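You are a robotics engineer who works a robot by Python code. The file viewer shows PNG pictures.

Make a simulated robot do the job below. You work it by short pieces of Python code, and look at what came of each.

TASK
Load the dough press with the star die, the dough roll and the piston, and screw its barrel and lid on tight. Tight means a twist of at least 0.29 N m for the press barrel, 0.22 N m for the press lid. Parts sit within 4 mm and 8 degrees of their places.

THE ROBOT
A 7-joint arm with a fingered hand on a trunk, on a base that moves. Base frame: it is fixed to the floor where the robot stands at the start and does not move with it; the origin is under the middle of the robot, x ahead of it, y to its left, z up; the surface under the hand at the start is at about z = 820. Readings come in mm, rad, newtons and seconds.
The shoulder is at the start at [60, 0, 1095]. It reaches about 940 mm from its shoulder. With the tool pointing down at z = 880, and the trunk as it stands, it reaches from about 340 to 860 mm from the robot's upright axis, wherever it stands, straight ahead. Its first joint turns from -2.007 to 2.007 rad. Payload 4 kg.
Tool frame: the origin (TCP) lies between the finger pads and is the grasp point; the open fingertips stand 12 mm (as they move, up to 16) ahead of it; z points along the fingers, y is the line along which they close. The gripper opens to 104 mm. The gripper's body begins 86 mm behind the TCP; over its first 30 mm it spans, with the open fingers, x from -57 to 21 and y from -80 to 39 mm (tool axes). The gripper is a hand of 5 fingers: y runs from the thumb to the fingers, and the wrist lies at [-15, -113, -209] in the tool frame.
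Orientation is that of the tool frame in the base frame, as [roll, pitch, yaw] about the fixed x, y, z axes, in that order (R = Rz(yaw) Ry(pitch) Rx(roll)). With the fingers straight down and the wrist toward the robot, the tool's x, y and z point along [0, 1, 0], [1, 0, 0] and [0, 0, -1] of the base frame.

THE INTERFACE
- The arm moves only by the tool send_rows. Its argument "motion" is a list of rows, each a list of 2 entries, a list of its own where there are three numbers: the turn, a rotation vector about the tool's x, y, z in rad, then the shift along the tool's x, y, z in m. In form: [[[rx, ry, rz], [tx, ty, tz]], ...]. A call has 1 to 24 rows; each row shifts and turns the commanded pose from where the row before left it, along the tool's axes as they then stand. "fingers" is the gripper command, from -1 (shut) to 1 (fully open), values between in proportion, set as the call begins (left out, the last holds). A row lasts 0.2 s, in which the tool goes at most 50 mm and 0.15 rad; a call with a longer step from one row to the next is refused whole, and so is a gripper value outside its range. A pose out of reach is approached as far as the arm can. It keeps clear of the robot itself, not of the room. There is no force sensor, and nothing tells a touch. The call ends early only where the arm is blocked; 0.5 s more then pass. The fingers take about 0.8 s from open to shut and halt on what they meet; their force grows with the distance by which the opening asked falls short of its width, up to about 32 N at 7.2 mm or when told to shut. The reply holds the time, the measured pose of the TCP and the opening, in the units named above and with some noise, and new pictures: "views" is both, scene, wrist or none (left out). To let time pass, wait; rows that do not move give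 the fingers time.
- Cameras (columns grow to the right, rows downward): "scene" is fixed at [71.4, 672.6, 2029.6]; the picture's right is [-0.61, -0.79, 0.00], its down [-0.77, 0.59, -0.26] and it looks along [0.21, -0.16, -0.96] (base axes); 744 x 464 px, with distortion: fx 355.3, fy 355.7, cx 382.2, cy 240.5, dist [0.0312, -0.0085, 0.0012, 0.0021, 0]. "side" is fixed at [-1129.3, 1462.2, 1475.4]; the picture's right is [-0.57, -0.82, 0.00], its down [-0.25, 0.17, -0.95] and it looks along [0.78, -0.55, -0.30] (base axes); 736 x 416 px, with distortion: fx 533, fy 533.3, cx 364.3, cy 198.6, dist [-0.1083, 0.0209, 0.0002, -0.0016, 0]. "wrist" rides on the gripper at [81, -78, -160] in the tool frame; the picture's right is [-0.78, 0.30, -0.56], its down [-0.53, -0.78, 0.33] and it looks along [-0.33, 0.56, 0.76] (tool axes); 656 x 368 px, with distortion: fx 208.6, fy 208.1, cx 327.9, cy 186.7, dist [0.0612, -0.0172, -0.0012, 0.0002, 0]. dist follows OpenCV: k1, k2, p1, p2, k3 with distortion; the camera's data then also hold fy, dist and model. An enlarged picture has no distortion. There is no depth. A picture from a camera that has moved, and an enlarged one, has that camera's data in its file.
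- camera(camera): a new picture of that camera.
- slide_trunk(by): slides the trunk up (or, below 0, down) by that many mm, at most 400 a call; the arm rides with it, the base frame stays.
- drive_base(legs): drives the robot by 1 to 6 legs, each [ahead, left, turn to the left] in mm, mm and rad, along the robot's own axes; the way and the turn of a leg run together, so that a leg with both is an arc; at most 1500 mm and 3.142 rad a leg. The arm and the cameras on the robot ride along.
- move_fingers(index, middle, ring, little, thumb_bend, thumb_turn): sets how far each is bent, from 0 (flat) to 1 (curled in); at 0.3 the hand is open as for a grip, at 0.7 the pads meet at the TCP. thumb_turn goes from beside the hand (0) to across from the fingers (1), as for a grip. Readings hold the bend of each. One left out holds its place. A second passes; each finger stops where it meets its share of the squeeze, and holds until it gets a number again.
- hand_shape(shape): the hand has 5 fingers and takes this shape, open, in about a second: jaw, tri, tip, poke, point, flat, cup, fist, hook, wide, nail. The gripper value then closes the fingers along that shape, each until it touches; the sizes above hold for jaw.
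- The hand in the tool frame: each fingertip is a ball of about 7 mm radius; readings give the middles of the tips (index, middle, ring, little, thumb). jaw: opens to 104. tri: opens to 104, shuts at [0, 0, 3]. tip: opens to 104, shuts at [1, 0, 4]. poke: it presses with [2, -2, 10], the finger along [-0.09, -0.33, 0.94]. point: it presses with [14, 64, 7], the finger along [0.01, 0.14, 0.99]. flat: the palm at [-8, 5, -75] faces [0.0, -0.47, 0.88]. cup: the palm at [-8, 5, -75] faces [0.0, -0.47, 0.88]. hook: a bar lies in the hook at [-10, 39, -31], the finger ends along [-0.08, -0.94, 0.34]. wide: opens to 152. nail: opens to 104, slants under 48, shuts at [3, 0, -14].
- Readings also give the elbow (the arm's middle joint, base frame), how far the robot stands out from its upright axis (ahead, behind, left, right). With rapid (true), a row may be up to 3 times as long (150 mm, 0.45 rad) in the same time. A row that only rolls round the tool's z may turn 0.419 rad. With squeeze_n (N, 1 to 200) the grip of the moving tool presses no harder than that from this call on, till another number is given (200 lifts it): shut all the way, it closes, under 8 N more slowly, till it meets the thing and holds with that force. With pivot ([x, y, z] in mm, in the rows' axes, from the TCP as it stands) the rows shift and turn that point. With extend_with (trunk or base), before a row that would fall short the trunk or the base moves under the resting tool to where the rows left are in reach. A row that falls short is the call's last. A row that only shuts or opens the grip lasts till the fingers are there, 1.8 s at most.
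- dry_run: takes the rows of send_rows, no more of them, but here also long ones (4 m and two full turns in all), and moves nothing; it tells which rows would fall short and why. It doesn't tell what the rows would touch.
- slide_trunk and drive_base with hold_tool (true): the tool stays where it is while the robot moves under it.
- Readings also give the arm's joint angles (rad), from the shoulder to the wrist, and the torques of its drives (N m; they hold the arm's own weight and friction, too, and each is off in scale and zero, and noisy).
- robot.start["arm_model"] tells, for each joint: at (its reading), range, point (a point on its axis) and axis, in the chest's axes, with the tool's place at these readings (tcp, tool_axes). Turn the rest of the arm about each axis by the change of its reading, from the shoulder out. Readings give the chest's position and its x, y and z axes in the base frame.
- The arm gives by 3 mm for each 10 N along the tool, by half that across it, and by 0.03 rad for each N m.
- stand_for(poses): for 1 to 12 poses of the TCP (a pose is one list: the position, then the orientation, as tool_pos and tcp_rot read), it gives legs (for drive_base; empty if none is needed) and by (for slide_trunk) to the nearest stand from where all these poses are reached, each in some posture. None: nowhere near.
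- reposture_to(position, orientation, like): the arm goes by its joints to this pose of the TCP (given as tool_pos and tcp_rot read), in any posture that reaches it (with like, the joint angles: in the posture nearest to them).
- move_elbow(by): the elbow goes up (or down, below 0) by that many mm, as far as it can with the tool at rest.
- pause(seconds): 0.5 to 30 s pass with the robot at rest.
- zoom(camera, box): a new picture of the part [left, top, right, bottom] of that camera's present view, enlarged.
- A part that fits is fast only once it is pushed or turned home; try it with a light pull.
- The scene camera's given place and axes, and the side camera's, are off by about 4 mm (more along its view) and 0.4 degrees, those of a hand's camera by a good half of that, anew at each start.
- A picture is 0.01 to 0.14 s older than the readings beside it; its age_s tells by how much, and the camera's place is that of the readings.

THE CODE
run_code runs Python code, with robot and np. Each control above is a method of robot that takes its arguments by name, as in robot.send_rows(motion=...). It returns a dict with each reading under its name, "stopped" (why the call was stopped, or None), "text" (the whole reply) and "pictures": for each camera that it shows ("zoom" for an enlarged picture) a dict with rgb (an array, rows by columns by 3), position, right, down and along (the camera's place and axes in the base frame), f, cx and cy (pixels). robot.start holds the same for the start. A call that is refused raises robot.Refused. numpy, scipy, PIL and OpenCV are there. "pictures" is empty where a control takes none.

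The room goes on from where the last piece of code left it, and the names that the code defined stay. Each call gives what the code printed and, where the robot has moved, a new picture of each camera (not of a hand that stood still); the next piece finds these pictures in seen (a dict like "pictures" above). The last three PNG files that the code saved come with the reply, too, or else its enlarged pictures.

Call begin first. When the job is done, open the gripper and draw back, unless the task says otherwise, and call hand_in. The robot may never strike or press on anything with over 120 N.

Request:
begin()

```text
The code runs in /workdir/runs/start0.
time_s: 0.0
tool_pos: [156.5, 362.2, 1127.7]
tcp_rot: [3.14, 0.001, 1.57]
finger_gap: 103.5
shape: jaw
bend: [0.3, 0.3, 0.3, 0.3, 0.3, 0.97]
fingertips: [[6.1, 58.0, 3.0], [-11.2, 59.3, 4.3], [-27.4, 59.0, 0.1], [-42.6, 57.2, -18.6], [-0.8, -58.9, 1.4]]
joint angles: [-1.23, 0.045, 0.403, 1.848, -0.679, 1.358, 1.819]
joint torques: [0.42, -7.93, 0.03, -6.87, -0.77, 0.18, -0.02]
elbow: [64.3, 17.0, 1444.5]
trunk travel left (down, up): [-675.0, 315.0]
robot x, y, heading: [-0.6, -1.4, -0.004]
stands out: [276.0, 276.0, 394.0, 276.0]
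chest position: [-0.2, 1.0, 1096.1]
chest axes: [[1.0, 0.0, 0.0], [0.0, 1.0, -0.0007], [0.0, 0.0007, 1.0]]
at 0 s; pictures: scene, wrist, side
```

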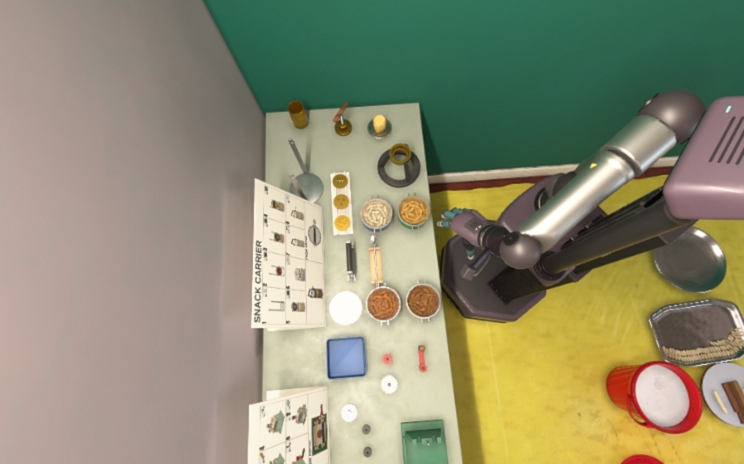

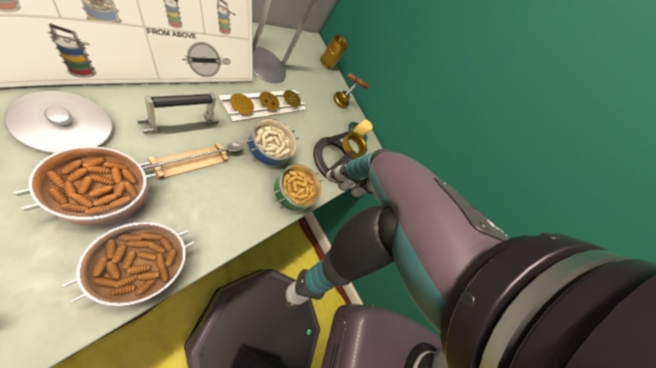

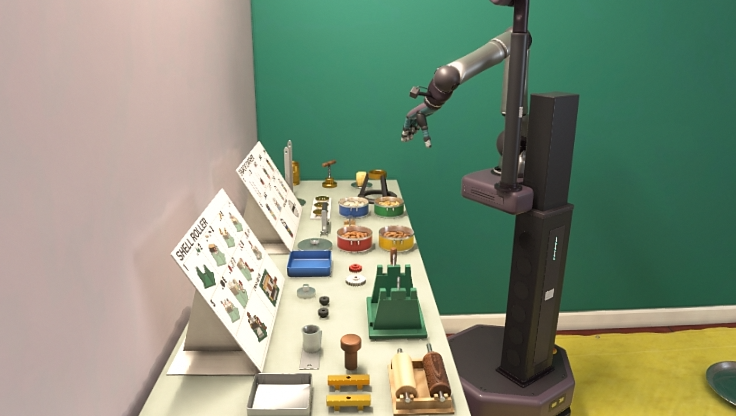

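```python
from PIL import Image
import json
print({k:v for k,v in robot.start.items() if k not in ('pictures','text')})
for k,p in robot.start['pictures'].items(): print(k,{a:b for a,b in p.items() if a!='rgb'})
r=robot.zoom(camera='scene',box=[270,85,440,245]); z=r['pictures']['zoom']; print(z['rgb'].shape,{a:b for a,b in z.items() if a!='rgb'})
Image.fromarray(z['rgb']).save('a.png')
r=robot.zoom(camera='side',box=[270,130,420,230]); z=r['pictures']['zoom']
Image.fromarray(z['rgb']).save('b.png')
r=robot.zoom(camera='wrist',box=[200,10,400,190]); z=r['pictures']['zoom']
Image.fromarray(z['rgb']).save('c.png')
```

```text
{'stopped': None, 'time_s': 0.0, 'tool_pos': [156.5, 362.2, 1127.7], 'tcp_rot': [3.14, 0.001, 1.57], 'finger_gap': 103.5, 'shape': 'jaw', 'bend': [0.3, 0.3, 0.3, 0.3, 0.3, 0.97], 'fingertips': [[6.1, 58.0, 3.0], [-11.2, 59.3, 4.3], [-27.4, 59.0, 0.1], [-42.6, 57.2, -18.6], [-0.8, -58.9, 1.4]], 'joint angles': [-1.23, 0.045, 0.403, 1.848, -0.679, 1.358, 1.819], 'joint torques': [0.42, -7.93, 0.03, -6.87, -0.77, 0.18, -0.02], 'elbow': [64.3, 17.0, 1444.5], 'trunk travel left (down, up)': [-675.0, 315.0], 'robot x, y, heading': [-0.6, -1.4, -0.004], 'stands out': [276.0, 276.0, 394.0, 276.0], 'chest position': [-0.2, 1.0, 1096.1], 'chest axes': [[1.0, 0.0, 0.0], [0.0, 1.0, -0.0007], [0.0, 0.0007, 1.0]], 'arm_model': {'at': [-1.23011, 0.04485, 0.40282, 1.84743, -0.67981, 1.35822, 1.81776], 'range': [[-1.95477, 1.95477], [-0.31416, 2.70526], [-2.56563, 2.56563], [0.03491, 2.6529], [-2.86234, 2.86234], [-2.00713, 2.00713], [-3.00197, 3.00197]], 'point': [[60.0, -0.7, -102.0], [60.0, -0.8, -2.0], [61.5, 3.6, 102.9], [65.2, 13.7, 347.6], [58.0, 119.9, 312.7], [42.8, 345.5, 238.5], [84.9, 345.6, 182.6]], 'axis': [[0.0, 0.0007, -1.0], [-0.9425, 0.3341, 0.0002],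 [0.0149, 0.0415, 0.999], [-0.9979, -0.0616, 0.0175], [-0.064, 0.948, -0.3118], [-0.7745, -0.2443, -0.5835], [0.6017, 0.0005, -0.7988]], 'slides': [False, False, False, False, False, False, False], 'tcp': [156.2, 360.7, 29.2], 'tool_axes': [[-0.0001, 1.0, 0.0005], [1.0, 0.0001, -0.0002], [-0.0002, 0.0005, -1.0]]}}
scene {'position': array([  71.4,  672.6, 2029.6]), 'right': array([-0.6072, -0.7946,  0.    ]), 'down': array([-0.7666,  0.5858, -0.2628]), 'along': array([ 0.2088, -0.1596, -0.9648]), 'f': 355.3, 'cx': 382.2, 'cy': 240.5, 'fy': 355.7, 'dist': array([ 0.0312, -0.0085,  0.0012,  0.0021,  0.    ]), 'model': 'radial', 'age_s': 0.068}
wrist {'position': array([  77.5,  443. , 1286.8]), 'right': array([ 0.2969, -0.7748,  0.5581]), 'down': array([-0.7769, -0.5359, -0.3306]), 'along': array([ 0.5552, -0.3354, -0.7611]), 'f': 208.6, 'cx': 327.9, 'cy': 186.7, 'fy': 208.1, 'dist': array([ 0.0612, -0.0172, -0.0012,  0.0002,  0.    ]), 'model': 'radial', 'age_s': 0.045}
side {'position': array([-1129.3,  1462.2,  1475.4]), 'right': array([-0.5736, -0.8191,  0.    ]), 'down': array([-0.2497,  0.1749, -0.9524]), 'along': array([ 0.7801, -0.5463, -0.3049]), 'f': 533.0, 'cx': 364.3, 'cy': 198.6, 'fy': 533.3, 'dist': array([-0.1083,  0.0209,  0.0002, -0.0016,  0.    ]), 'model': 'radial', 'age_s': 0.059}
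(462, 744, 3) {'position': array([  71.4,  672.6, 2029.6]), 'right': array([-0.6072, -0.7946,  0.    ]), 'down': array([-0.7666,  0.5858, -0.2628]), 'along': array([ 0.2088, -0.1596, -0.9648]), 'f': 1030.9, 'cx': 450.9, 'cy': 448.7, 'age_s': 0.068}
at 0 s; pictures: a.png, b.png, c.png
```

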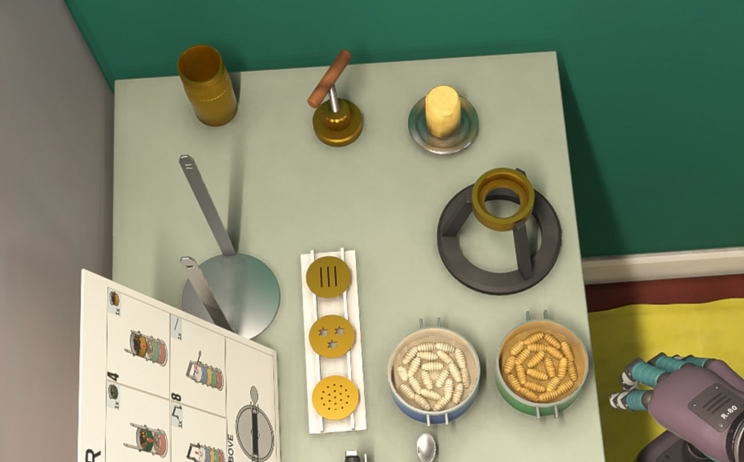

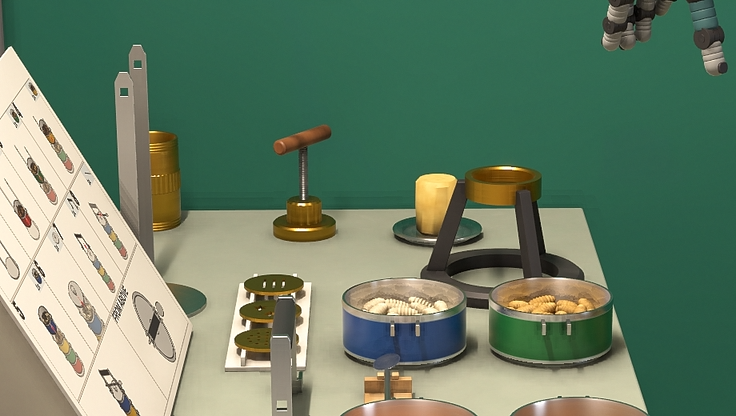

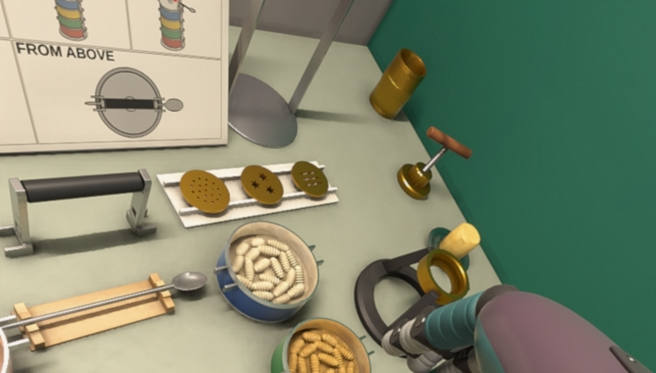

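```python
def zoom(cam,box,name=None):
    r=robot.zoom(camera=cam,box=box); z=r['pictures']['zoom']
    if name: Image.fromarray(z['rgb']).save(name)
    return z
z1=zoom('scene',[280,90,400,150],'a.png')
z2=zoom('side',[285,150,400,205],'b.png')
z3=zoom('scene',[320,135,440,215],'c.png')
```

```text
at 0 s; pictures: a.png, b.png, c.png
```

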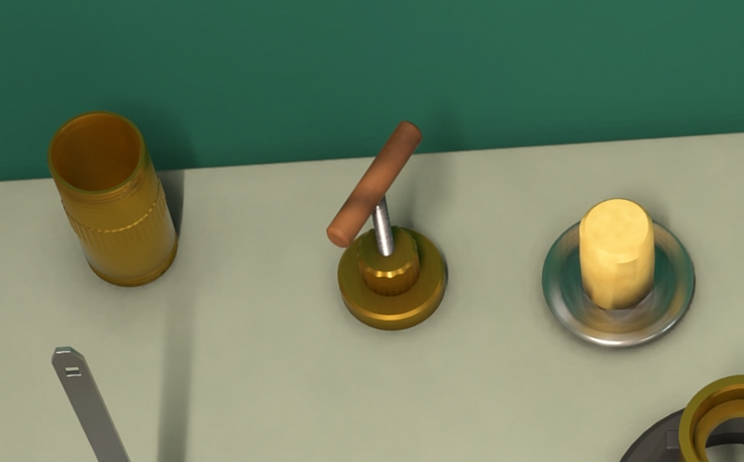

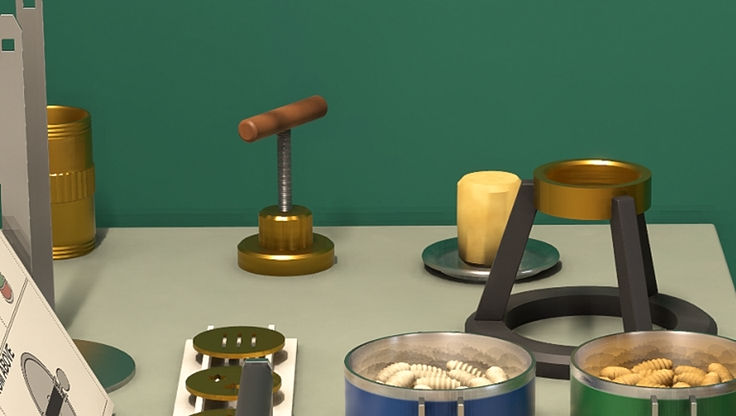

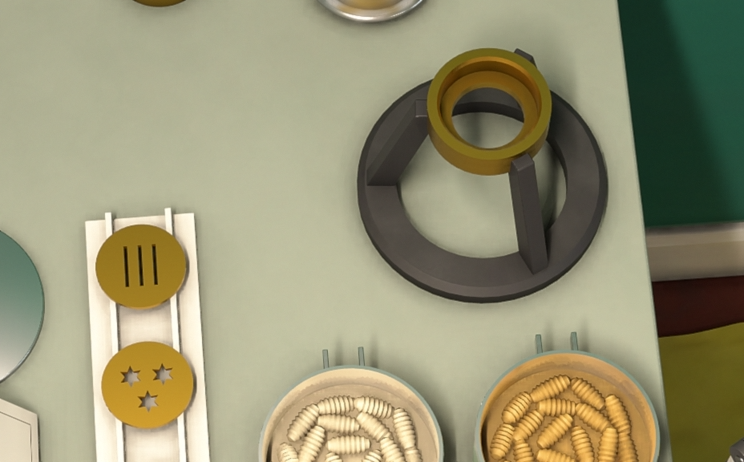

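```python
z1=zoom('scene',[310,330,460,464],'a.png')
z2=zoom('side',[260,245,460,416],'b.png')
z3=zoom('side',[160,180,300,380],'c.png')
```

```text
at 0 s; pictures: a.png, b.png, c.png
```

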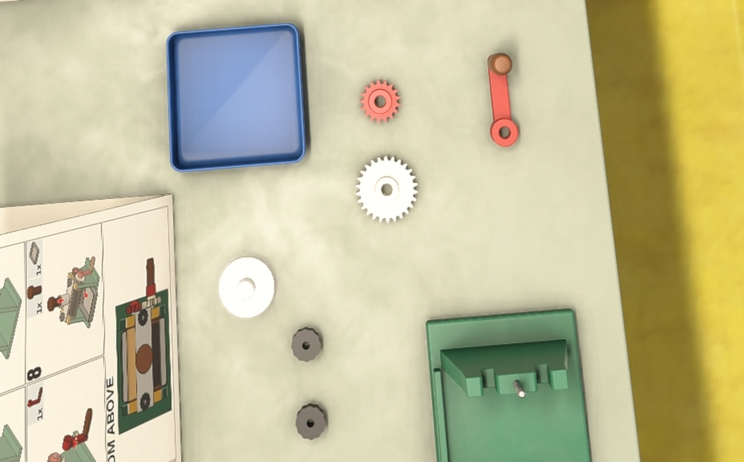

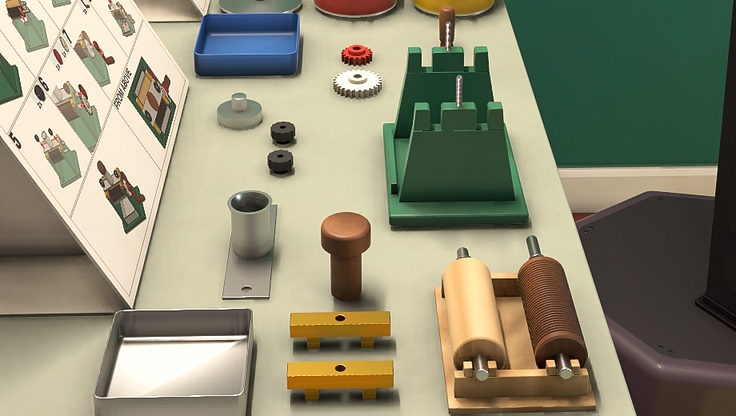

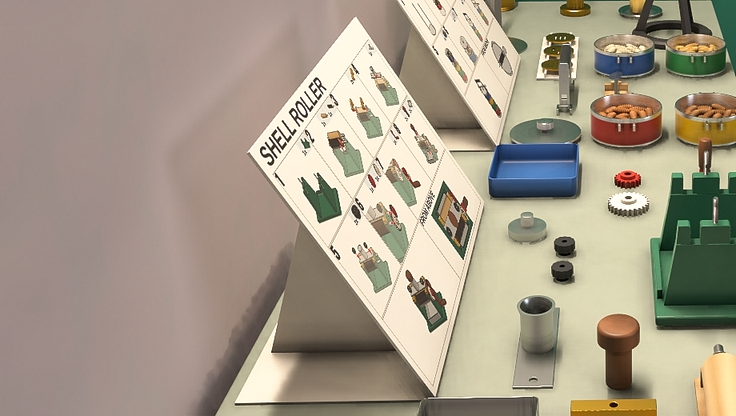

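```python
import cv2
from scipy.spatial.transform import Rotation as Rot
np.set_printoptions(precision=3,suppress=True,linewidth=160)
def ray(p,u,v):
    f=p['f']; fy=p.get('fy',f)
    if 'dist' in p and p['dist'] is not None:
        K=np.array([[f,0,p['cx']],[0,fy,p['cy']],[0,0,1.]])
        x,y=cv2.undistortPoints(np.array([[[u,v]]],float),K,np.array(p['dist'],float))[0,0]
    else: x,y=(u-p['cx'])/f,(v-p['cy'])/fy
    d=x*np.array(p['right'])+y*np.array(p['down'])+np.array(p['along'])
    return np.array(p['position'],float),d/np.linalg.norm(d)
def onz(p,u,v,z):
    o,d=ray(p,u,v); return o+d*(z-o[2])/d[2]
def proj(p,X):
    X=np.atleast_2d(np.array(X,float))-np.array(p['position'])
    c=np.stack([X@p['right'],X@p['down'],X@p['along']],1)
    f=p['f']; fy=p.get('fy',f)
    x=c[:,0]/c[:,2]; y=c[:,1]/c[:,2]
    if 'dist' in p and p['dist'] is not None:
        k1,k2,p1,p2,k3=p['dist']; r2=x*x+y*y; s=1+k1*r2+k2*r2**2+k3*r2**3
        x,y=x*s+2*p1*x*y+p2*(r2+2*x*x), y*s+p1*(r2+2*y*y)+2*p2*x*y
    return np.stack([f*x+p['cx'],fy*y+p['cy']],1)
def tri(*obs):
    A=np.zeros((3,3));b=np.zeros(3);rs=[]
    for p,u,v in obs:
        o,d=ray(p,u,v);M=np.eye(3)-np.outer(d,d);A+=M;b+=M@o;rs.append((o,M))
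    X=np.linalg.solve(A,b)
    return X,[round(float(np.linalg.norm(M@(X-o))),2) for o,M in rs]
sA=zoom('scene',[280,90,400,150]); sB=zoom('side',[285,150,400,205]); sC=zoom('scene',[320,135,440,215])
sD=z1; sE=z2
print('barrel top',tri((sA,97,152),(sB,55,109)))
print('lid handle mid',tri((sA,375,184),(sB,283,118)))
print('lid handle end',tri((sA,339,237),(sB,246,131)))
print('lid hub top',tri((sA,387,252),(sB,285,211)))
print('dough top',tri((sA,617,221),(sB,489,178)))
print('ring top',tri((sC,489,104),(sB,592,172)))
print('die line',tri((sC,141,265),(sB,239,340)))
print('die star',tri((sC,147,384),(sB,232,380)))
print('piston knob',tri((sD,246,288),(sE,239,97)))
print('table corner',tri((zoom('scene',[270,85,440,245]),555,52),(sB,713,224)))
for u,v in [(419,103),(460,464),(265,113),(262,400)]: print(onz(robot.start['pictures']['scene'],u,v,820))
z=zoom('side',[285,272,345,312],'a.png')
z=zoom('scene',[325,395,385,435],'b.png')
```

```text
barrel top (array([887.291, 431.675, 924.682]), [6.12, 6.12])
lid handle mid (array([774.02 , 317.978, 924.541]), [4.11, 4.11])
lid handle end (array([758.882, 355.002, 924.093]), [3.44, 3.44])
lid hub top (array([772.051, 319.249, 860.608]), [4.23, 4.23])
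dough top (array([693.029, 205.742, 883.183]), [3.57, 3.57])
ring top (array([515.784, 250.804, 932.622]), [3.69, 3.69])
die line (array([597.664, 458.621, 840.384]), [3.6, 3.6])
die star (array([530.516, 502.676, 841.136]), [3.08, 3.08])
piston knob (array([-40.913, 883.694, 850.344]), [1.38, 1.38])
table corner (array([688.017,  17.81 , 821.384]), [4.53, 4.53])
[689.942  18.647 820.   ]
[-353.761  707.119  820.   ]
[1018.844  523.324  820.   ]
[ 152.272 1083.84   820.   ]
at 0 s; pictures: a.png, b.png
```

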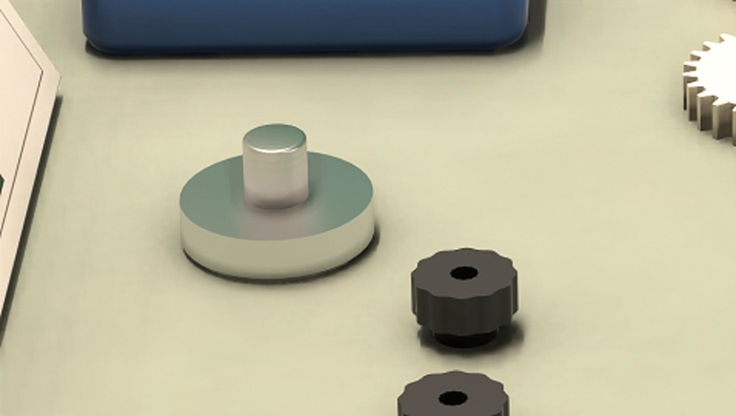

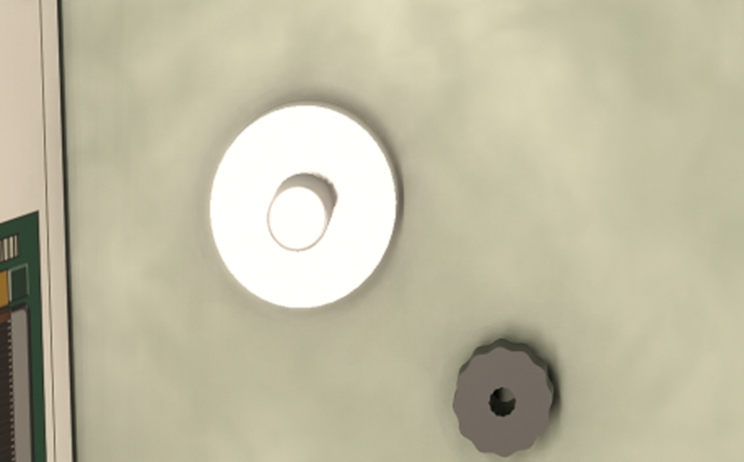

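```python
S0=robot.start['pictures']['scene']; D0=robot.start['pictures']['side']
e=np.array([689.942+353.761,18.647-707.119]); e/=np.linalg.norm(e)
U=np.array([e[0],e[1],0]); N=np.array([-e[1],e[0],0]); Z=np.array([0,0,1.])
TH=np.arctan2(N[1],N[0]); print(U,N,TH)
def tf(X): X=np.array(X,float); return np.array([X@U,X@N,X[2]])
def ft(u,n,z): return u*U+n*N+z*Z
for u,v in [(440,191),(500,185),(600,178)]: print('floor scene',tf(onz(S0,u,v,0)))
for u,v in [(450,335),(600,332),(730,328)]: print('floor side',tf(onz(D0,u,v,0)))
for u,v in [(265,113),(262,400),(419,103)]: print('table',tf(onz(S0,u,v,820)))
a=zoom('scene',[230,120,350,340],'a.png'); b=zoom('side',[220,120,340,260],'b.png')
c=zoom('scene',[420,60,744,340],'c.png')
print(robot.start['text'] if 'text' in robot.start else '')
```

```text
[ 0.835 -0.551  0.   ] [0.551 0.835 0.   ] 0.9876716218857151
floor scene [530.322 186.523   0.   ]
floor scene [ 543.53  -184.508    0.   ]
floor scene [ 545.305 -796.383    0.   ]
floor side [578.287  98.495   0.   ]
floor side [ 559.952 -688.672    0.   ]
floor side [  538.362 -1423.761     0.   ]
table [562.316 997.854 820.   ]
table [-469.692  988.577  820.   ]
table [565.659 395.472 820.   ]
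time_s: 0.0
tool_pos: [156.5, 362.2, 1127.7]
tcp_rot: [3.14, 0.001, 1.57]
finger_gap: 103.5
shape: jaw
bend: [0.3, 0.3, 0.3, 0.3, 0.3, 0.97]
fingertips: [[6.1, 58.0, 3.0], [-11.2, 59.3, 4.3], [-27.4, 59.0, 0.1], [-42.6, 57.2, -18.6], [-0.8, -58.9, 1.4]]
joint angles: [-1.23, 0.045, 0.403, 1.848, -0.679, 1.358, 1.819]
joint torques: [0.42, -7.93, 0.03, -6.87, -0.77, 0.18, -0.02]
elbow: [64.3, 17.0, 1444.5]
trunk travel left (down, up): [-675.0, 315.0]
robot x, y, heading: [-0.6, -1.4, -0.004]
stands out: [276.0, 276.0, 394.0, 276.0]
chest position: [-0.2, 1.0, 1096.1]
chest axes: [[1.0, 0.0, 0.0], [0.0, 1.0, -0.0007], [0.0, 0.0007, 1.0]]
at 0 s; pictures: a.png, b.png, c.png
```

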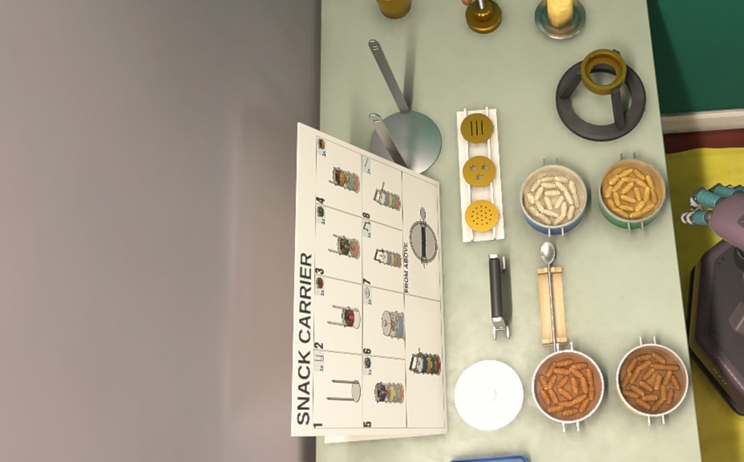

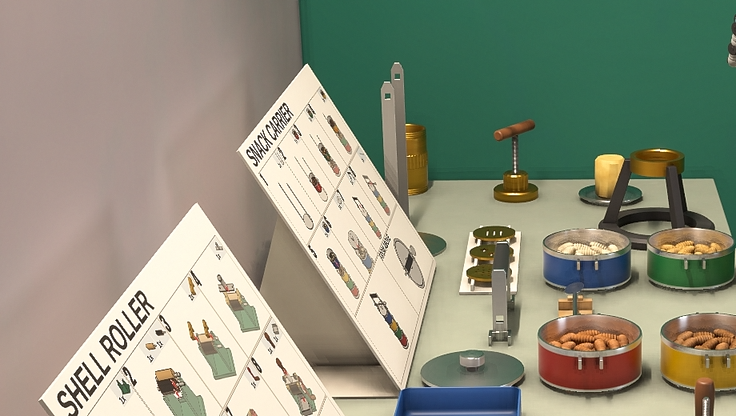

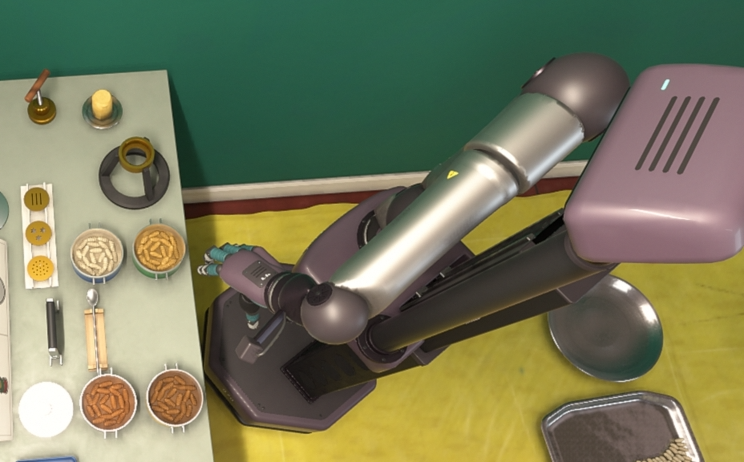

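```python
for u,v in [(655,255),(690,292),(650,320),(610,385),(630,460)]: print('floor obj',tf(onz(S0,u,v,0)))
print('post1',tf(tri((a,373,40),(b,397,63))[0]),'post2',tf(tri((a,374,113),(b,388,82))[0]))
print('card',tf(tri((a,298,123),(b,307,65))[0]),tf(tri((a,292,435),(b,237,151))[0]),tf(tri((a,440,182),(b,436,262))[0]))
print('card2',tf(tri((S0,250,403),(D0,221,189))[0]),tf(onz(S0,327,388,825)))
AM=robot.start['arm_model']
def fk(q,chest=None):
    # returns tcp pos, R, joint points in chest frame
    R=np.eye(3);t=np.zeros(3);pts=[];axs=[]
    for i in range(7):
        p=np.array(AM['point'][i]);ax=np.array(AM['axis'][i]);ax=ax/np.linalg.norm(ax)
        pts.append(R@p+t);axs.append(R@ax)
        Ri=Rot.from_rotvec(ax*(q[i]-AM['at'][i])).as_matrix()
        t=R@(p-Ri@p)+t;R=R@Ri
    return R@np.array(AM['tcp'])+t,R@np.array(AM['tool_axes']).T,np.array(pts),np.array(axs)
print(fk(robot.start['joint angles']))
print(fk(np.zeros(7)))
```

```text
floor obj [  47.435 -995.018   -0.   ]
floor obj [ -172.905 -1126.956     0.   ]
floor obj [-309.593 -868.926   -0.   ]
floor obj [-623.413 -573.253    0.   ]
floor obj [-968.46 -584.36    0.  ]
post1 [ 291.927  836.144 1060.754] post2 [ 175.821  835.002 1060.515]
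card [ 154.454  931.108 1087.448] [-261.645  930.193 1087.791] [154.92  780.753 830.436]
card2 [-439.012  930.794 1085.734] [-449.484  784.601  825.   ]
(array([156.029, 360.585,  28.87 ]), array([[ 0.001,  1.   , -0.001],
       [ 1.   , -0.001,  0.001],
       [ 0.001, -0.001, -1.   ]]), array([[  60.   ,   -0.7  , -102.   ],
       [  60.   ,   -0.8  ,   -2.   ],
       [  61.506,    3.615,  102.899],
       [  65.219,   13.749,  347.598],
       [  58.01 ,  119.924,  312.623],
       [  42.79 ,  345.47 ,  238.263],
       [  84.843,  345.535,  182.328]]), array([[ 0.   ,  0.001, -1.   ],
       [-0.942,  0.334,  0.   ],
       [ 0.015,  0.042,  0.999],
       [-0.998, -0.062,  0.018],
       [-0.064,  0.948, -0.312],
       [-0.775, -0.245, -0.583],
       [ 0.601,  0.   , -0.799]]))
(array([ 95.102,  13.639, 933.362]), array([[-0.   , -0.799,  0.602],
       [ 1.   , -0.   , -0.001],
       [ 0.001,  0.602,  0.799]]), array([[  60.   ,   -0.7  , -102.   ],
       [  59.972,   -0.78 ,   -2.   ],
       [  59.981,   -0.773,  103.003],
       [  59.893,   -0.977,  347.939],
       [  59.855,   -1.023,  459.958],
       [  59.85 ,   -1.211,  697.933],
       [  59.777,   -1.266,  767.913]]), array([[ 0.   ,  0.001, -1.   ],
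       [-0.   ,  1.   ,  0.001],
       [-0.   , -0.001,  1.   ],
       [ 0.   ,  1.   ,  0.001],
       [-0.   , -0.001,  1.   ],
       [ 0.   ,  1.   ,  0.001],
       [-0.   , -0.001,  1.   ]]))
at 0 s; pictures: none, as the robot has not moved
```

```python
last={}
def rd(r,show=True):
    global last
    last=r
    if show: st()
    return r
def cur():
    return np.array(last['tool_pos'],float),Rot.from_euler('xyz',last['tcp_rot']).as_matrix()
def yaw_of(R):
    # yaw of the tool's y axis from the table normal (ccw +), and tilt of z from straight down
    y=R[:,1]; return np.degrees(np.arctan2(-(y@U),y@N)),np.degrees(np.arccos(np.clip(-R[2,2],-1,1)))
def st():
    p,R=cur(); print('t',last['time_s'],'tcp(u,n,z)',tf(p),'yaw,tilt',np.round(yaw_of(R),2),'gap',last['finger_gap'],'stopped',last['stopped'])
    print('   q',last['joint angles'],'elbow',tf(last['elbow']).round(0),'chest',tf(last['chest position']).round(0))
t=ft(150,30,0)
r=rd(robot.drive_base(legs=[[t[0],t[1],0],[0,0,TH]]))
print(r['text'])
```

```text
t 3.8 tcp(u,n,z) [-213.352  185.231 1129.5  ] yaw,tilt [-0.08  0.12] gap 103.4 stopped None
   q [-1.23, 0.045, 0.403, 1.845, -0.681, 1.361, 1.817] elbow [ 134.   96. 1447.] chest [ 150.   29. 1096.]
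time_s: 3.8
tool_pos: [-76.1, 272.1, 1129.5]
tcp_rot: [-3.141, 0.002, 2.557]
finger_gap: 103.4
shape: jaw
bend: [0.3, 0.3, 0.3, 0.3, 0.3, 0.97]
fingertips: [[6.1, 58.0, 3.0], [-11.2, 59.3, 4.3], [-27.4, 59.0, 0.1], [-42.6, 57.2, -18.6], [-0.8, -58.9, 1.4]]
joint angles: [-1.23, 0.045, 0.403, 1.845, -0.681, 1.361, 1.817]
joint torques: [0.66, -8.2, -0.14, -6.86, -0.72, 0.11, -0.04]
elbow: [164.6, 6.5, 1446.9]
trunk travel left (down, up): [-675.0, 315.0]
robot x, y, heading: [140.4, -58.5, 0.99]
stands out: [276.0, 276.0, 395.0, 276.0]
chest position: [140.8, -58.1, 1096.1]
chest axes: [[0.5507, 0.8347, 0.0], [-0.8347, 0.5507, -0.0007], [-0.0006, 0.0004, 1.0]]
at 4 s; pictures: scene, wrist, side
```

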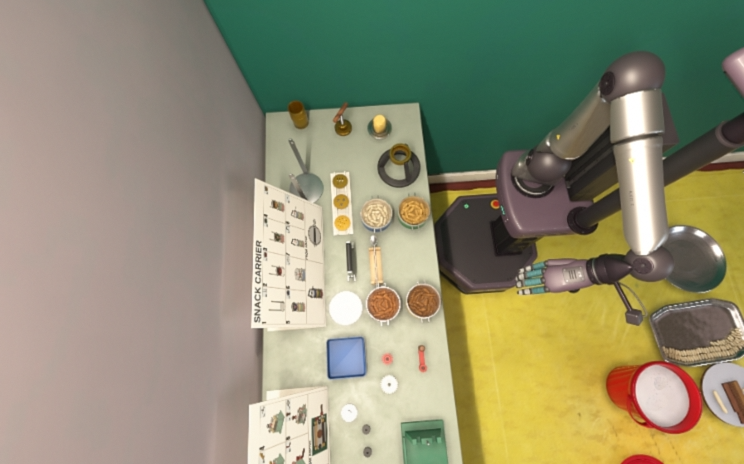

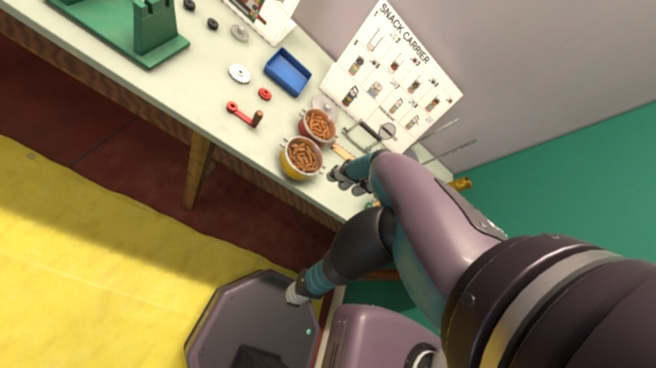

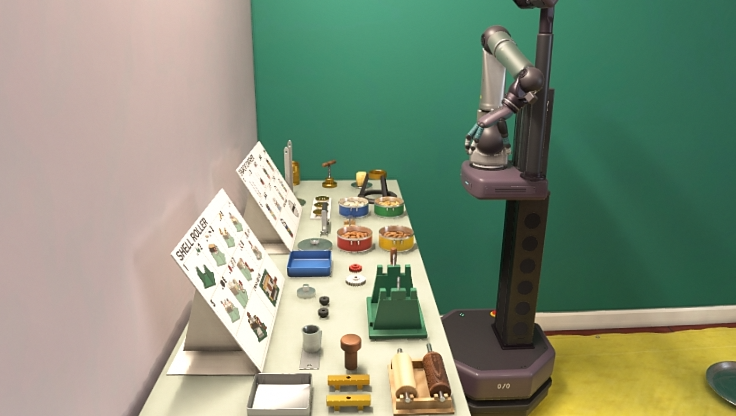

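```python
def Rd(yaw,tilt=0,roll=0):
    # yaw deg ccw from table normal; tilt: about tool x (deg); roll: about tool y (deg)
    a=np.radians(yaw); y=np.cos(a)*N-np.sin(a)*U; z=-Z; x=np.cross(y,z)
    return np.stack([x,y,z],1)@Rot.from_euler('x',tilt,degrees=True).as_matrix()@Rot.from_euler('y',roll,degrees=True).as_matrix()
def mkrows(p0,R0,p1,R1,step=40,astep=0.12,n=None):
    rv=Rot.from_matrix(R0.T@R1).as_rotvec()
    if n is None: n=max(1,int(np.ceil(np.linalg.norm(p1-p0)/step)),int(np.ceil(np.linalg.norm(rv)/astep)))
    rows=[]
    for i in range(n):
        Ri=R0@Rot.from_rotvec(rv*i/n).as_matrix()
        rows.append([(rv/n).tolist(),(Ri.T@(p1-p0)/n/1000).tolist()])
    return rows
ZR=[[0,0,0],[0,0,0]]
def send(rows,show=True,**kw):
    for i in range(0,len(rows),24):
        r=rd(robot.send_rows(motion=rows[i:i+24],**kw),False)
        if r['stopped']: print('STOPPED',r['text']); break
    if show: st()
    return r
def go(unz,R=None,step=40,astep=0.12,show=True,fix=0,**kw):
    p0,R0=cur(); p1=ft(*unz); R1=R0 if R is None else R
    r=send(mkrows(p0,R0,p1,R1,step,astep),show and not fix,**kw)
    for k in range(fix):
        if r['stopped']: break
        p0,R0=cur(); r=send(mkrows(p0,R0,p1,R1,step,astep),show and k==fix-1)
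    return r
def dry(unz,R=None):
    p0,R0=cur(); r=robot.dry_run(motion=mkrows(p0,R0,ft(*unz),R0 if R is None else R,step=100,astep=.3)); return r
r=dry((230,480,1100),Rd(0)); print(r)
```

```text
{'stopped': None, 'text': 'every row is in reach\nfingertips at the last pose, as now bent (base frame): [[485.0, 326.0, 1095.0], [499.0, 318.0, 1094.0], [514.0, 308.0, 1098.0], [525.0, 298.0, 1117.0], [425.0, 225.0, 1096.0]]', 'every row is in reach': '', 'fingertips at the last pose, as now bent (base frame)': [[485.0, 326.0, 1095.0], [499.0, 318.0, 1094.0], [514.0, 308.0, 1098.0], [525.0, 298.0, 1117.0], [425.0, 225.0, 1096.0]], 'pictures': {}}
at 4 s; pictures: scene, wrist, side
```

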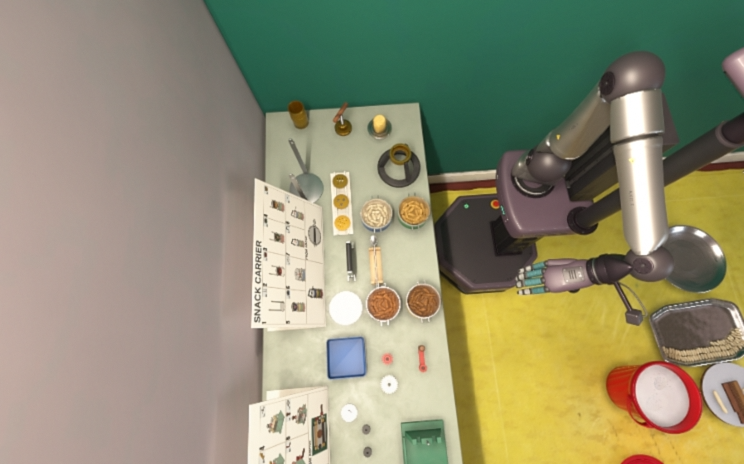

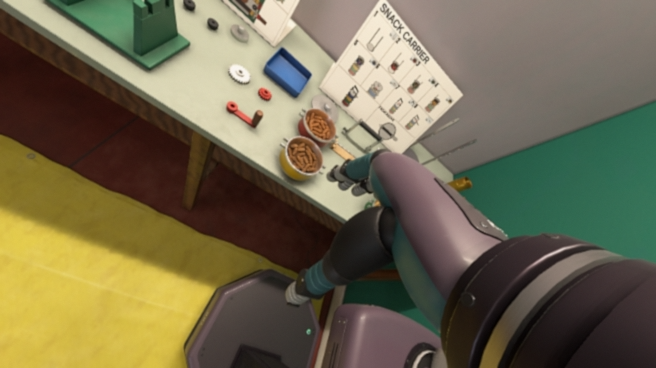

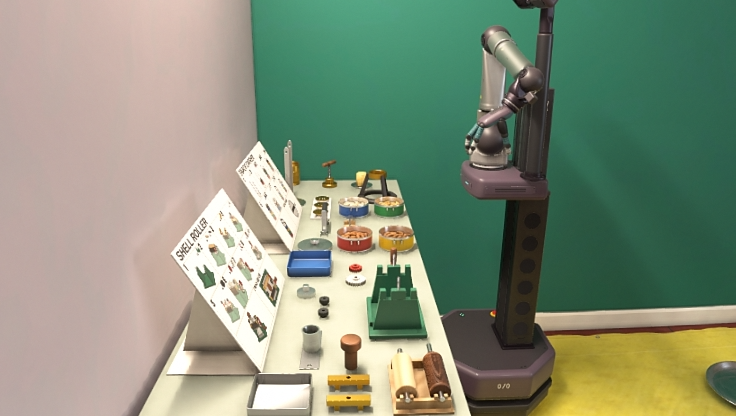

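```python
go((-100,480,1130),Rd(0))
go((320,520,1030),Rd(0))
go((320,520,1030),Rd(0))
for i in range(4):
    r=rd(robot.pause(seconds=0.5),False); print(tf(r['tool_pos']),r['tcp_rot'],r['joint angles'],r['joint torques'])
```

```text
t 6.6 tcp(u,n,z) [ -98.64   480.608 1130.8  ] yaw,tilt [-0.08  0.03] gap 103.4 stopped None
   q [-0.731, 0.082, -0.035, 1.794, -0.552, 0.822, 0.988] elbow [ 133.  112. 1441.] chest [ 150.   30. 1096.]
t 9.3 tcp(u,n,z) [ 319.314  522.585 1028.1  ] yaw,tilt [-0.03  0.03] gap 103.4 stopped None
   q [0.023, 0.269, -0.576, 1.948, 0.937, 0.585, -1.248] elbow [ 152.  186. 1431.] chest [ 149.   31. 1097.]
t 9.9 tcp(u,n,z) [ 321.432  518.83  1029.3  ] yaw,tilt [-0.03  0.07] gap 103.4 stopped None
   q [0.024, 0.26, -0.581, 1.951, 0.93, 0.586, -1.246] elbow [ 152.  180. 1434.] chest [ 149.   31. 1097.]
[ 321.625  518.718 1029.5  ] [3.141, 0.001, 2.558] [0.024, 0.26, -0.581, 1.951, 0.929, 0.586, -1.246] [0.3, -10.59, -1.0, -6.46, 0.46, -0.3, 0.01]
[ 321.487  518.747 1029.4  ] [3.141, 0.001, 2.558] [0.024, 0.26, -0.581, 1.951, 0.929, 0.586, -1.246] [0.46, -10.34, -1.2, -6.54, 0.47, -0.31, 0.0]
[ 321.487  518.747 1029.4  ] [3.141, 0.001, 2.558] [0.024, 0.26, -0.581, 1.951, 0.929, 0.586, -1.246] [0.41, -10.52, -1.02, -6.71, 0.48, -0.32, -0.01]
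[ 321.487  518.747 1029.4  ] [3.141, 0.001, 2.558] [0.024, 0.26, -0.581, 1.951, 0.929, 0.586, -1.246] [0.31, -10.52, -1.06, -6.64, 0.48, -0.3, 0.0]
at 12 s; pictures: scene, wrist, side
```

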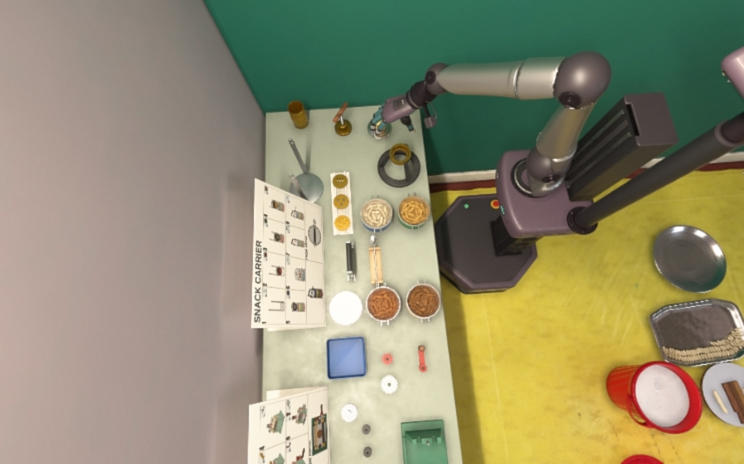

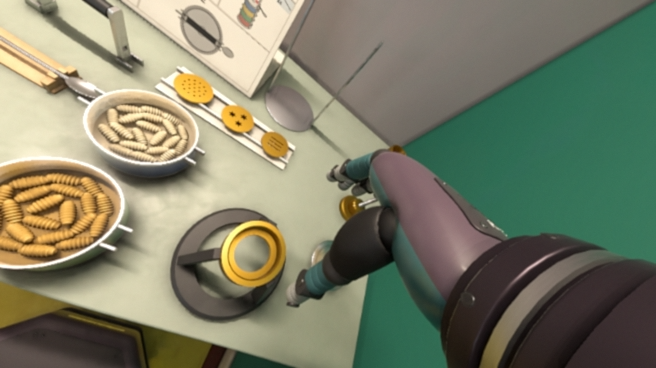

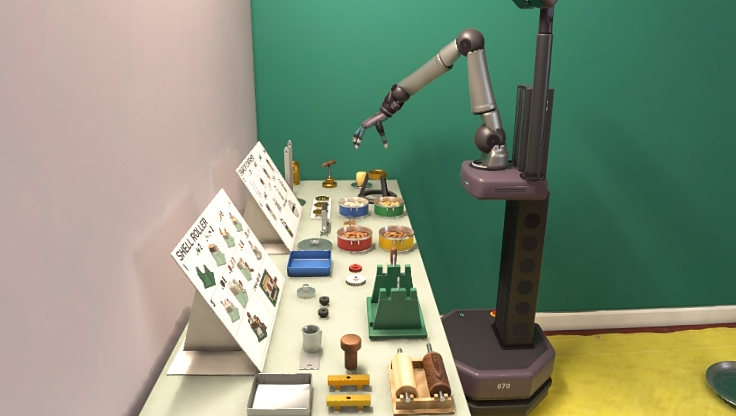

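```python
def cam(c='wrist'):
    r=robot.camera(camera=c); return r['pictures'][c]
CAM0={'scene':S0,'side':D0}
def zat(c,unz,half,name=None):
    # zoom about a 3D point, half = half height in mm
    P=cam(c) if c=='wrist' else CAM0[c]
    X=ft(*unz); uv=proj(P,X)[0]; d=(X-P['position'])@P['along']
    H,W=P['rgb'].shape[:2]
    h=max(half*P['f']/d,H/12); w=h*W/H
    h=min(h,H/2); w=min(w,W/2)
    u=np.clip(uv[0],w,W-w); v=np.clip(uv[1],h,H-h)
    r=robot.zoom(camera=c,box=[int(round(u-w)),int(round(v-h)),int(round(u+w)),int(round(v+h))])
    z=r['pictures']['zoom']; z['cam']=c
    if 'tool_pos' in r: rd(r,False)
    z['tp'],z['tR']=cur()
    if name: Image.fromarray(z['rgb']).save(name)
    return z
RING=np.array([292.5,493.6,932.6]); DIE=np.array([166,712,841.])
w1=zat('wrist',RING,45,'a.png'); w2=zat('wrist',DIE,40,'b.png')
print({k:v for k,v in w1.items() if k!='rgb'})
p,R=cur(); print(R.T@(w1['position']-p), R.T@w1['right'],R.T@w1['down'],R.T@w1['along'])
print(robot.zoom(camera='side',box=[350,155,410,195]).keys())
s=zat('side',RING,30,'c.png')
```

```text
{'position': array([ 443. ,  233.9, 1188.9]), 'right': array([ 0.81 , -0.181,  0.557]), 'down': array([ 0.018, -0.943, -0.332]), 'along': array([ 0.586,  0.279, -0.761]), 'f': 1017.0, 'cx': 689.3, 'cy': -106.9, 'age_s': 0.044, 'cam': 'wrist', 'tp': array([ 554. ,  256. , 1029.4]), 'tR': array([[-0.834,  0.551,  0.001],
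       [ 0.551,  0.834, -0.   ],
       [-0.001,  0.001, -1.   ]])}
[  80.291  -79.511 -159.628] [-0.776  0.296 -0.556] [-0.534 -0.778  0.332] [-0.335  0.555  0.762]
dict_keys(['stopped', 'text', '10.38 times; it has an f, cx and cy of its own', 'pictures'])
at 12 s; pictures: a.png, b.png, c.png
```

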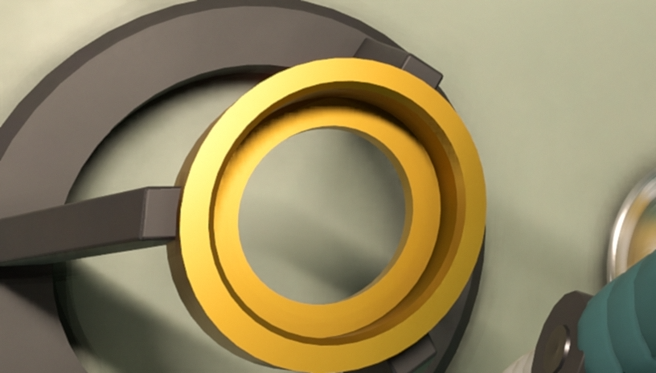

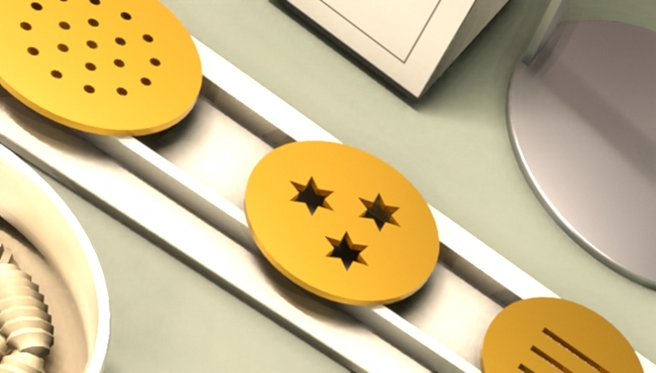

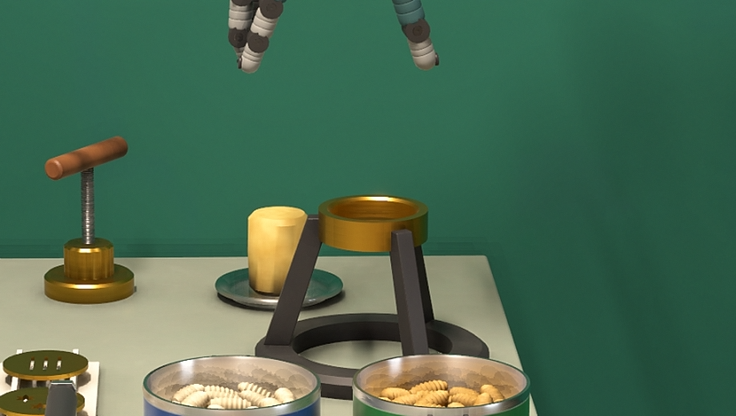

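```python
def dryseq(seq):
    p0,R0=cur(); rows=[]
    for unz,R in seq:
        p1=ft(*unz); rows+=mkrows(p0,R0,p1,R,step=1000,astep=3); p0,R0=p1,R
    r=robot.dry_run(motion=rows); return r['text']
for z in (1000,1060):
  for sgn in (1,-1):
    print(z,sgn,dryseq([((292,494,z),Rd(sgn*a)) for a in range(0,200,15)])[:420])
```

```text
1000 1 every row is in reach
fingertips at the last pose, as now bent (base frame): [[503.0, 195.0, 997.0], [486.0, 200.0, 996.0], [470.0, 205.0, 1000.0], [456.0, 211.0, 1019.0], [533.0, 308.0, 998.0]]
1000 -1 every row is in reach
fingertips at the last pose, as now bent (base frame): [[476.0, 209.0, 997.0], [464.0, 221.0, 996.0], [452.0, 234.0, 1000.0], [444.0, 246.0, 1019.0], [559.0, 292.0, 998.0]]
1060 1 would fall short: row 14 (row 14: joint 6, 7 at its end (1 is at the shoulder); short by 2.0 mm and 0.209 rad; another posture of the arm reaches the last pose; with extend_with the robot looks for a place from which the rows are in reach)
fingertips at the last pose, as now bent (base frame): [[503.0, 195.0, 1057.0], [486.0, 200.0, 1056.0], [470.0, 205.0, 1060.0], [457.0, 211.0, 1079.0], [534.0, 308.0, 1058.0]]
1060 -1 every row is in reach
fingertips at the last pose, as now bent (base frame): [[476.0, 209.0, 1057.0], [464.0, 221.0, 1056.0], [453.0, 234.0, 1060.0], [444.0, 246.0, 1079.0], [559.0, 292.0, 1058.0]]
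at 12 s; pictures: scene, wrist, side
```

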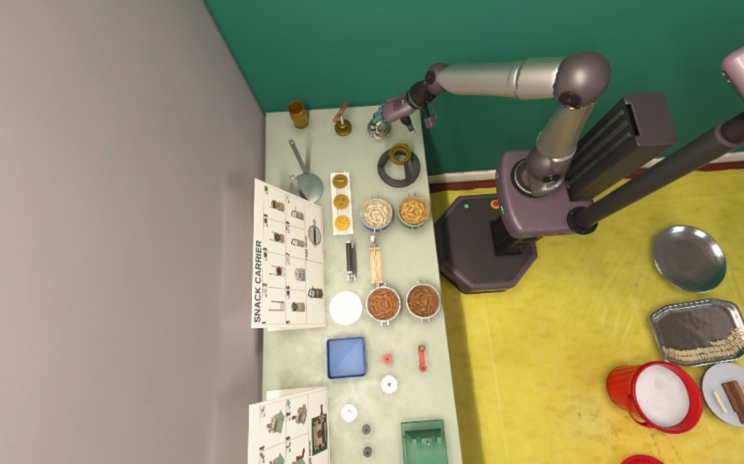

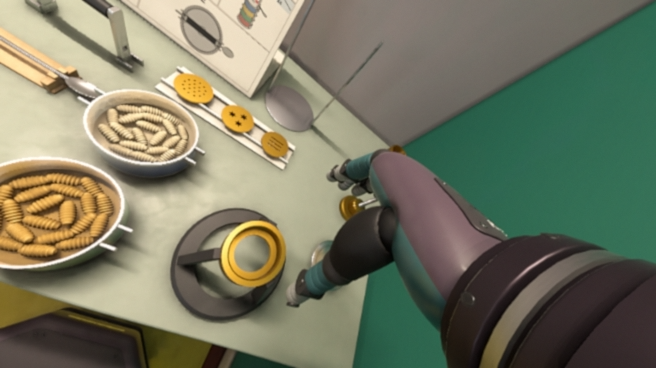

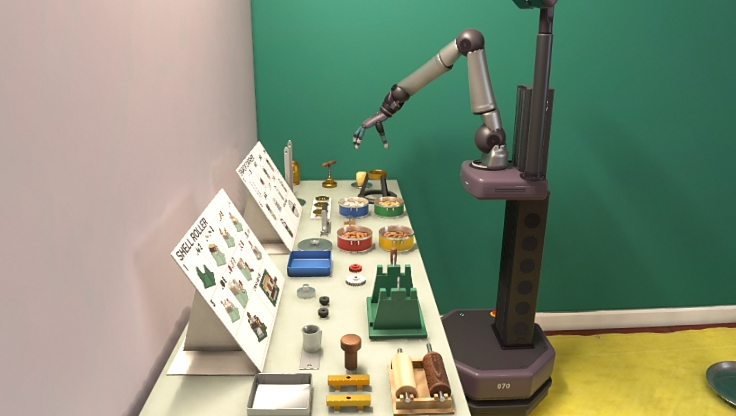

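```python
def over(unz,R,off):
    # TCP (table frame) such that the point unz sits at tool coords off
    return tf(ft(*unz)-R@np.array(off,float))
cal=[]
for yaw,off in [(0,(15,0,55)),(-45,(15,0,55)),(-90,(15,0,55)),(-90,(60,20,110)),(-20,(40,60,130)),(45,(15,0,55)),(90,(15,0,55)),(70,(70,-30,100))]:
    R=Rd(yaw); go(over(RING,R,off),R); rd(robot.pause(seconds=0.5),False)
    cal.append(zat('wrist',RING,55))
def sheet(zs,name,cols=3,sc=0.6):
    ims=[cv2.resize(z['rgb'] if isinstance(z,dict) else z,(int(656*sc),int(368*sc)),interpolation=cv2.INTER_AREA) for z in zs]
    while len(ims)%cols: ims.append(np.zeros_like(ims[0]))
    Image.fromarray(np.vstack([np.hstack(ims[i:i+cols]) for i in range(0,len(ims),cols)])).save(name)
sheet(cal,'a.png')
```

```text
t 13.9 tcp(u,n,z) [306.386 493.332 988.2  ] yaw,tilt [-0.03  0.07] gap 103.4 stopped None
   q [0.086, 0.264, -0.503, 2.089, 1.119, 0.49, -1.47] elbow [ 158.  181. 1435.] chest [ 149.   31. 1097.]
t 16.4 tcp(u,n,z) [303.01  483.558 988.1  ] yaw,tilt [-44.77   0.21] gap 103.4 stopped None
   q [-0.834, 0.497, -1.309, 2.159, 0.705, 0.298, -0.134] elbow [  28.  205. 1400.] chest [ 149.   31. 1097.]
t 18.8 tcp(u,n,z) [292.835 478.643 986.7  ] yaw,tilt [-90.15   0.18] gap 103.4 stopped None
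   q [-0.96, 1.121, -1.592, 1.969, 0.705, 0.909, 0.775] elbow [-106.  272. 1249.] chest [ 149.   31. 1097.]
t 20.2 tcp(u,n,z) [ 272.916  432.2   1041.6  ] yaw,tilt [-89.64   0.35] gap 103.4 stopped None
   q [-1.141, 1.061, -1.808, 2.061, 0.607, 1.0, 0.73] elbow [-129.  216. 1264.] chest [ 149.   31. 1097.]
t 23.5 tcp(u,n,z) [ 308.956  423.149 1063.2  ] yaw,tilt [-19.97   0.16] gap 103.4 stopped None
   q [-1.649, 0.202, -2.293, 2.213, 0.656, 0.517, -0.745] elbow [  74.   86. 1441.] chest [ 150.   30. 1098.]
t 27.6 tcp(u,n,z) [305.028 505.015 988.9  ] yaw,tilt [44.96  0.15] gap 103.4 stopped None
   q [-0.07, 0.613, -0.909, 1.803, 1.213, 1.285, -2.131] elbow [ 135.  292. 1382.] chest [ 149.   31. 1097.]
t 30.1 tcp(u,n,z) [290.762 508.662 987.5  ] yaw,tilt [89.94  0.11] gap 103.4 stopped None
   q [0.033, 0.754, -0.761, 1.501, 0.937, 1.642, -2.557] elbow [ 160.  328. 1353.] chest [ 149.   31. 1097.]
t 31.8 tcp(u,n,z) [ 287.376  570.64  1032.2  ] yaw,tilt [69.83  0.12] gap 103.4 stopped None
   q [0.005, 0.735, -0.796, 1.391, 1.093, 1.576, -2.161] elbow [ 151.  326. 1354.] chest [ 149.   31. 1097.]
at 32 s; pictures: scene, wrist, side, a.png
```

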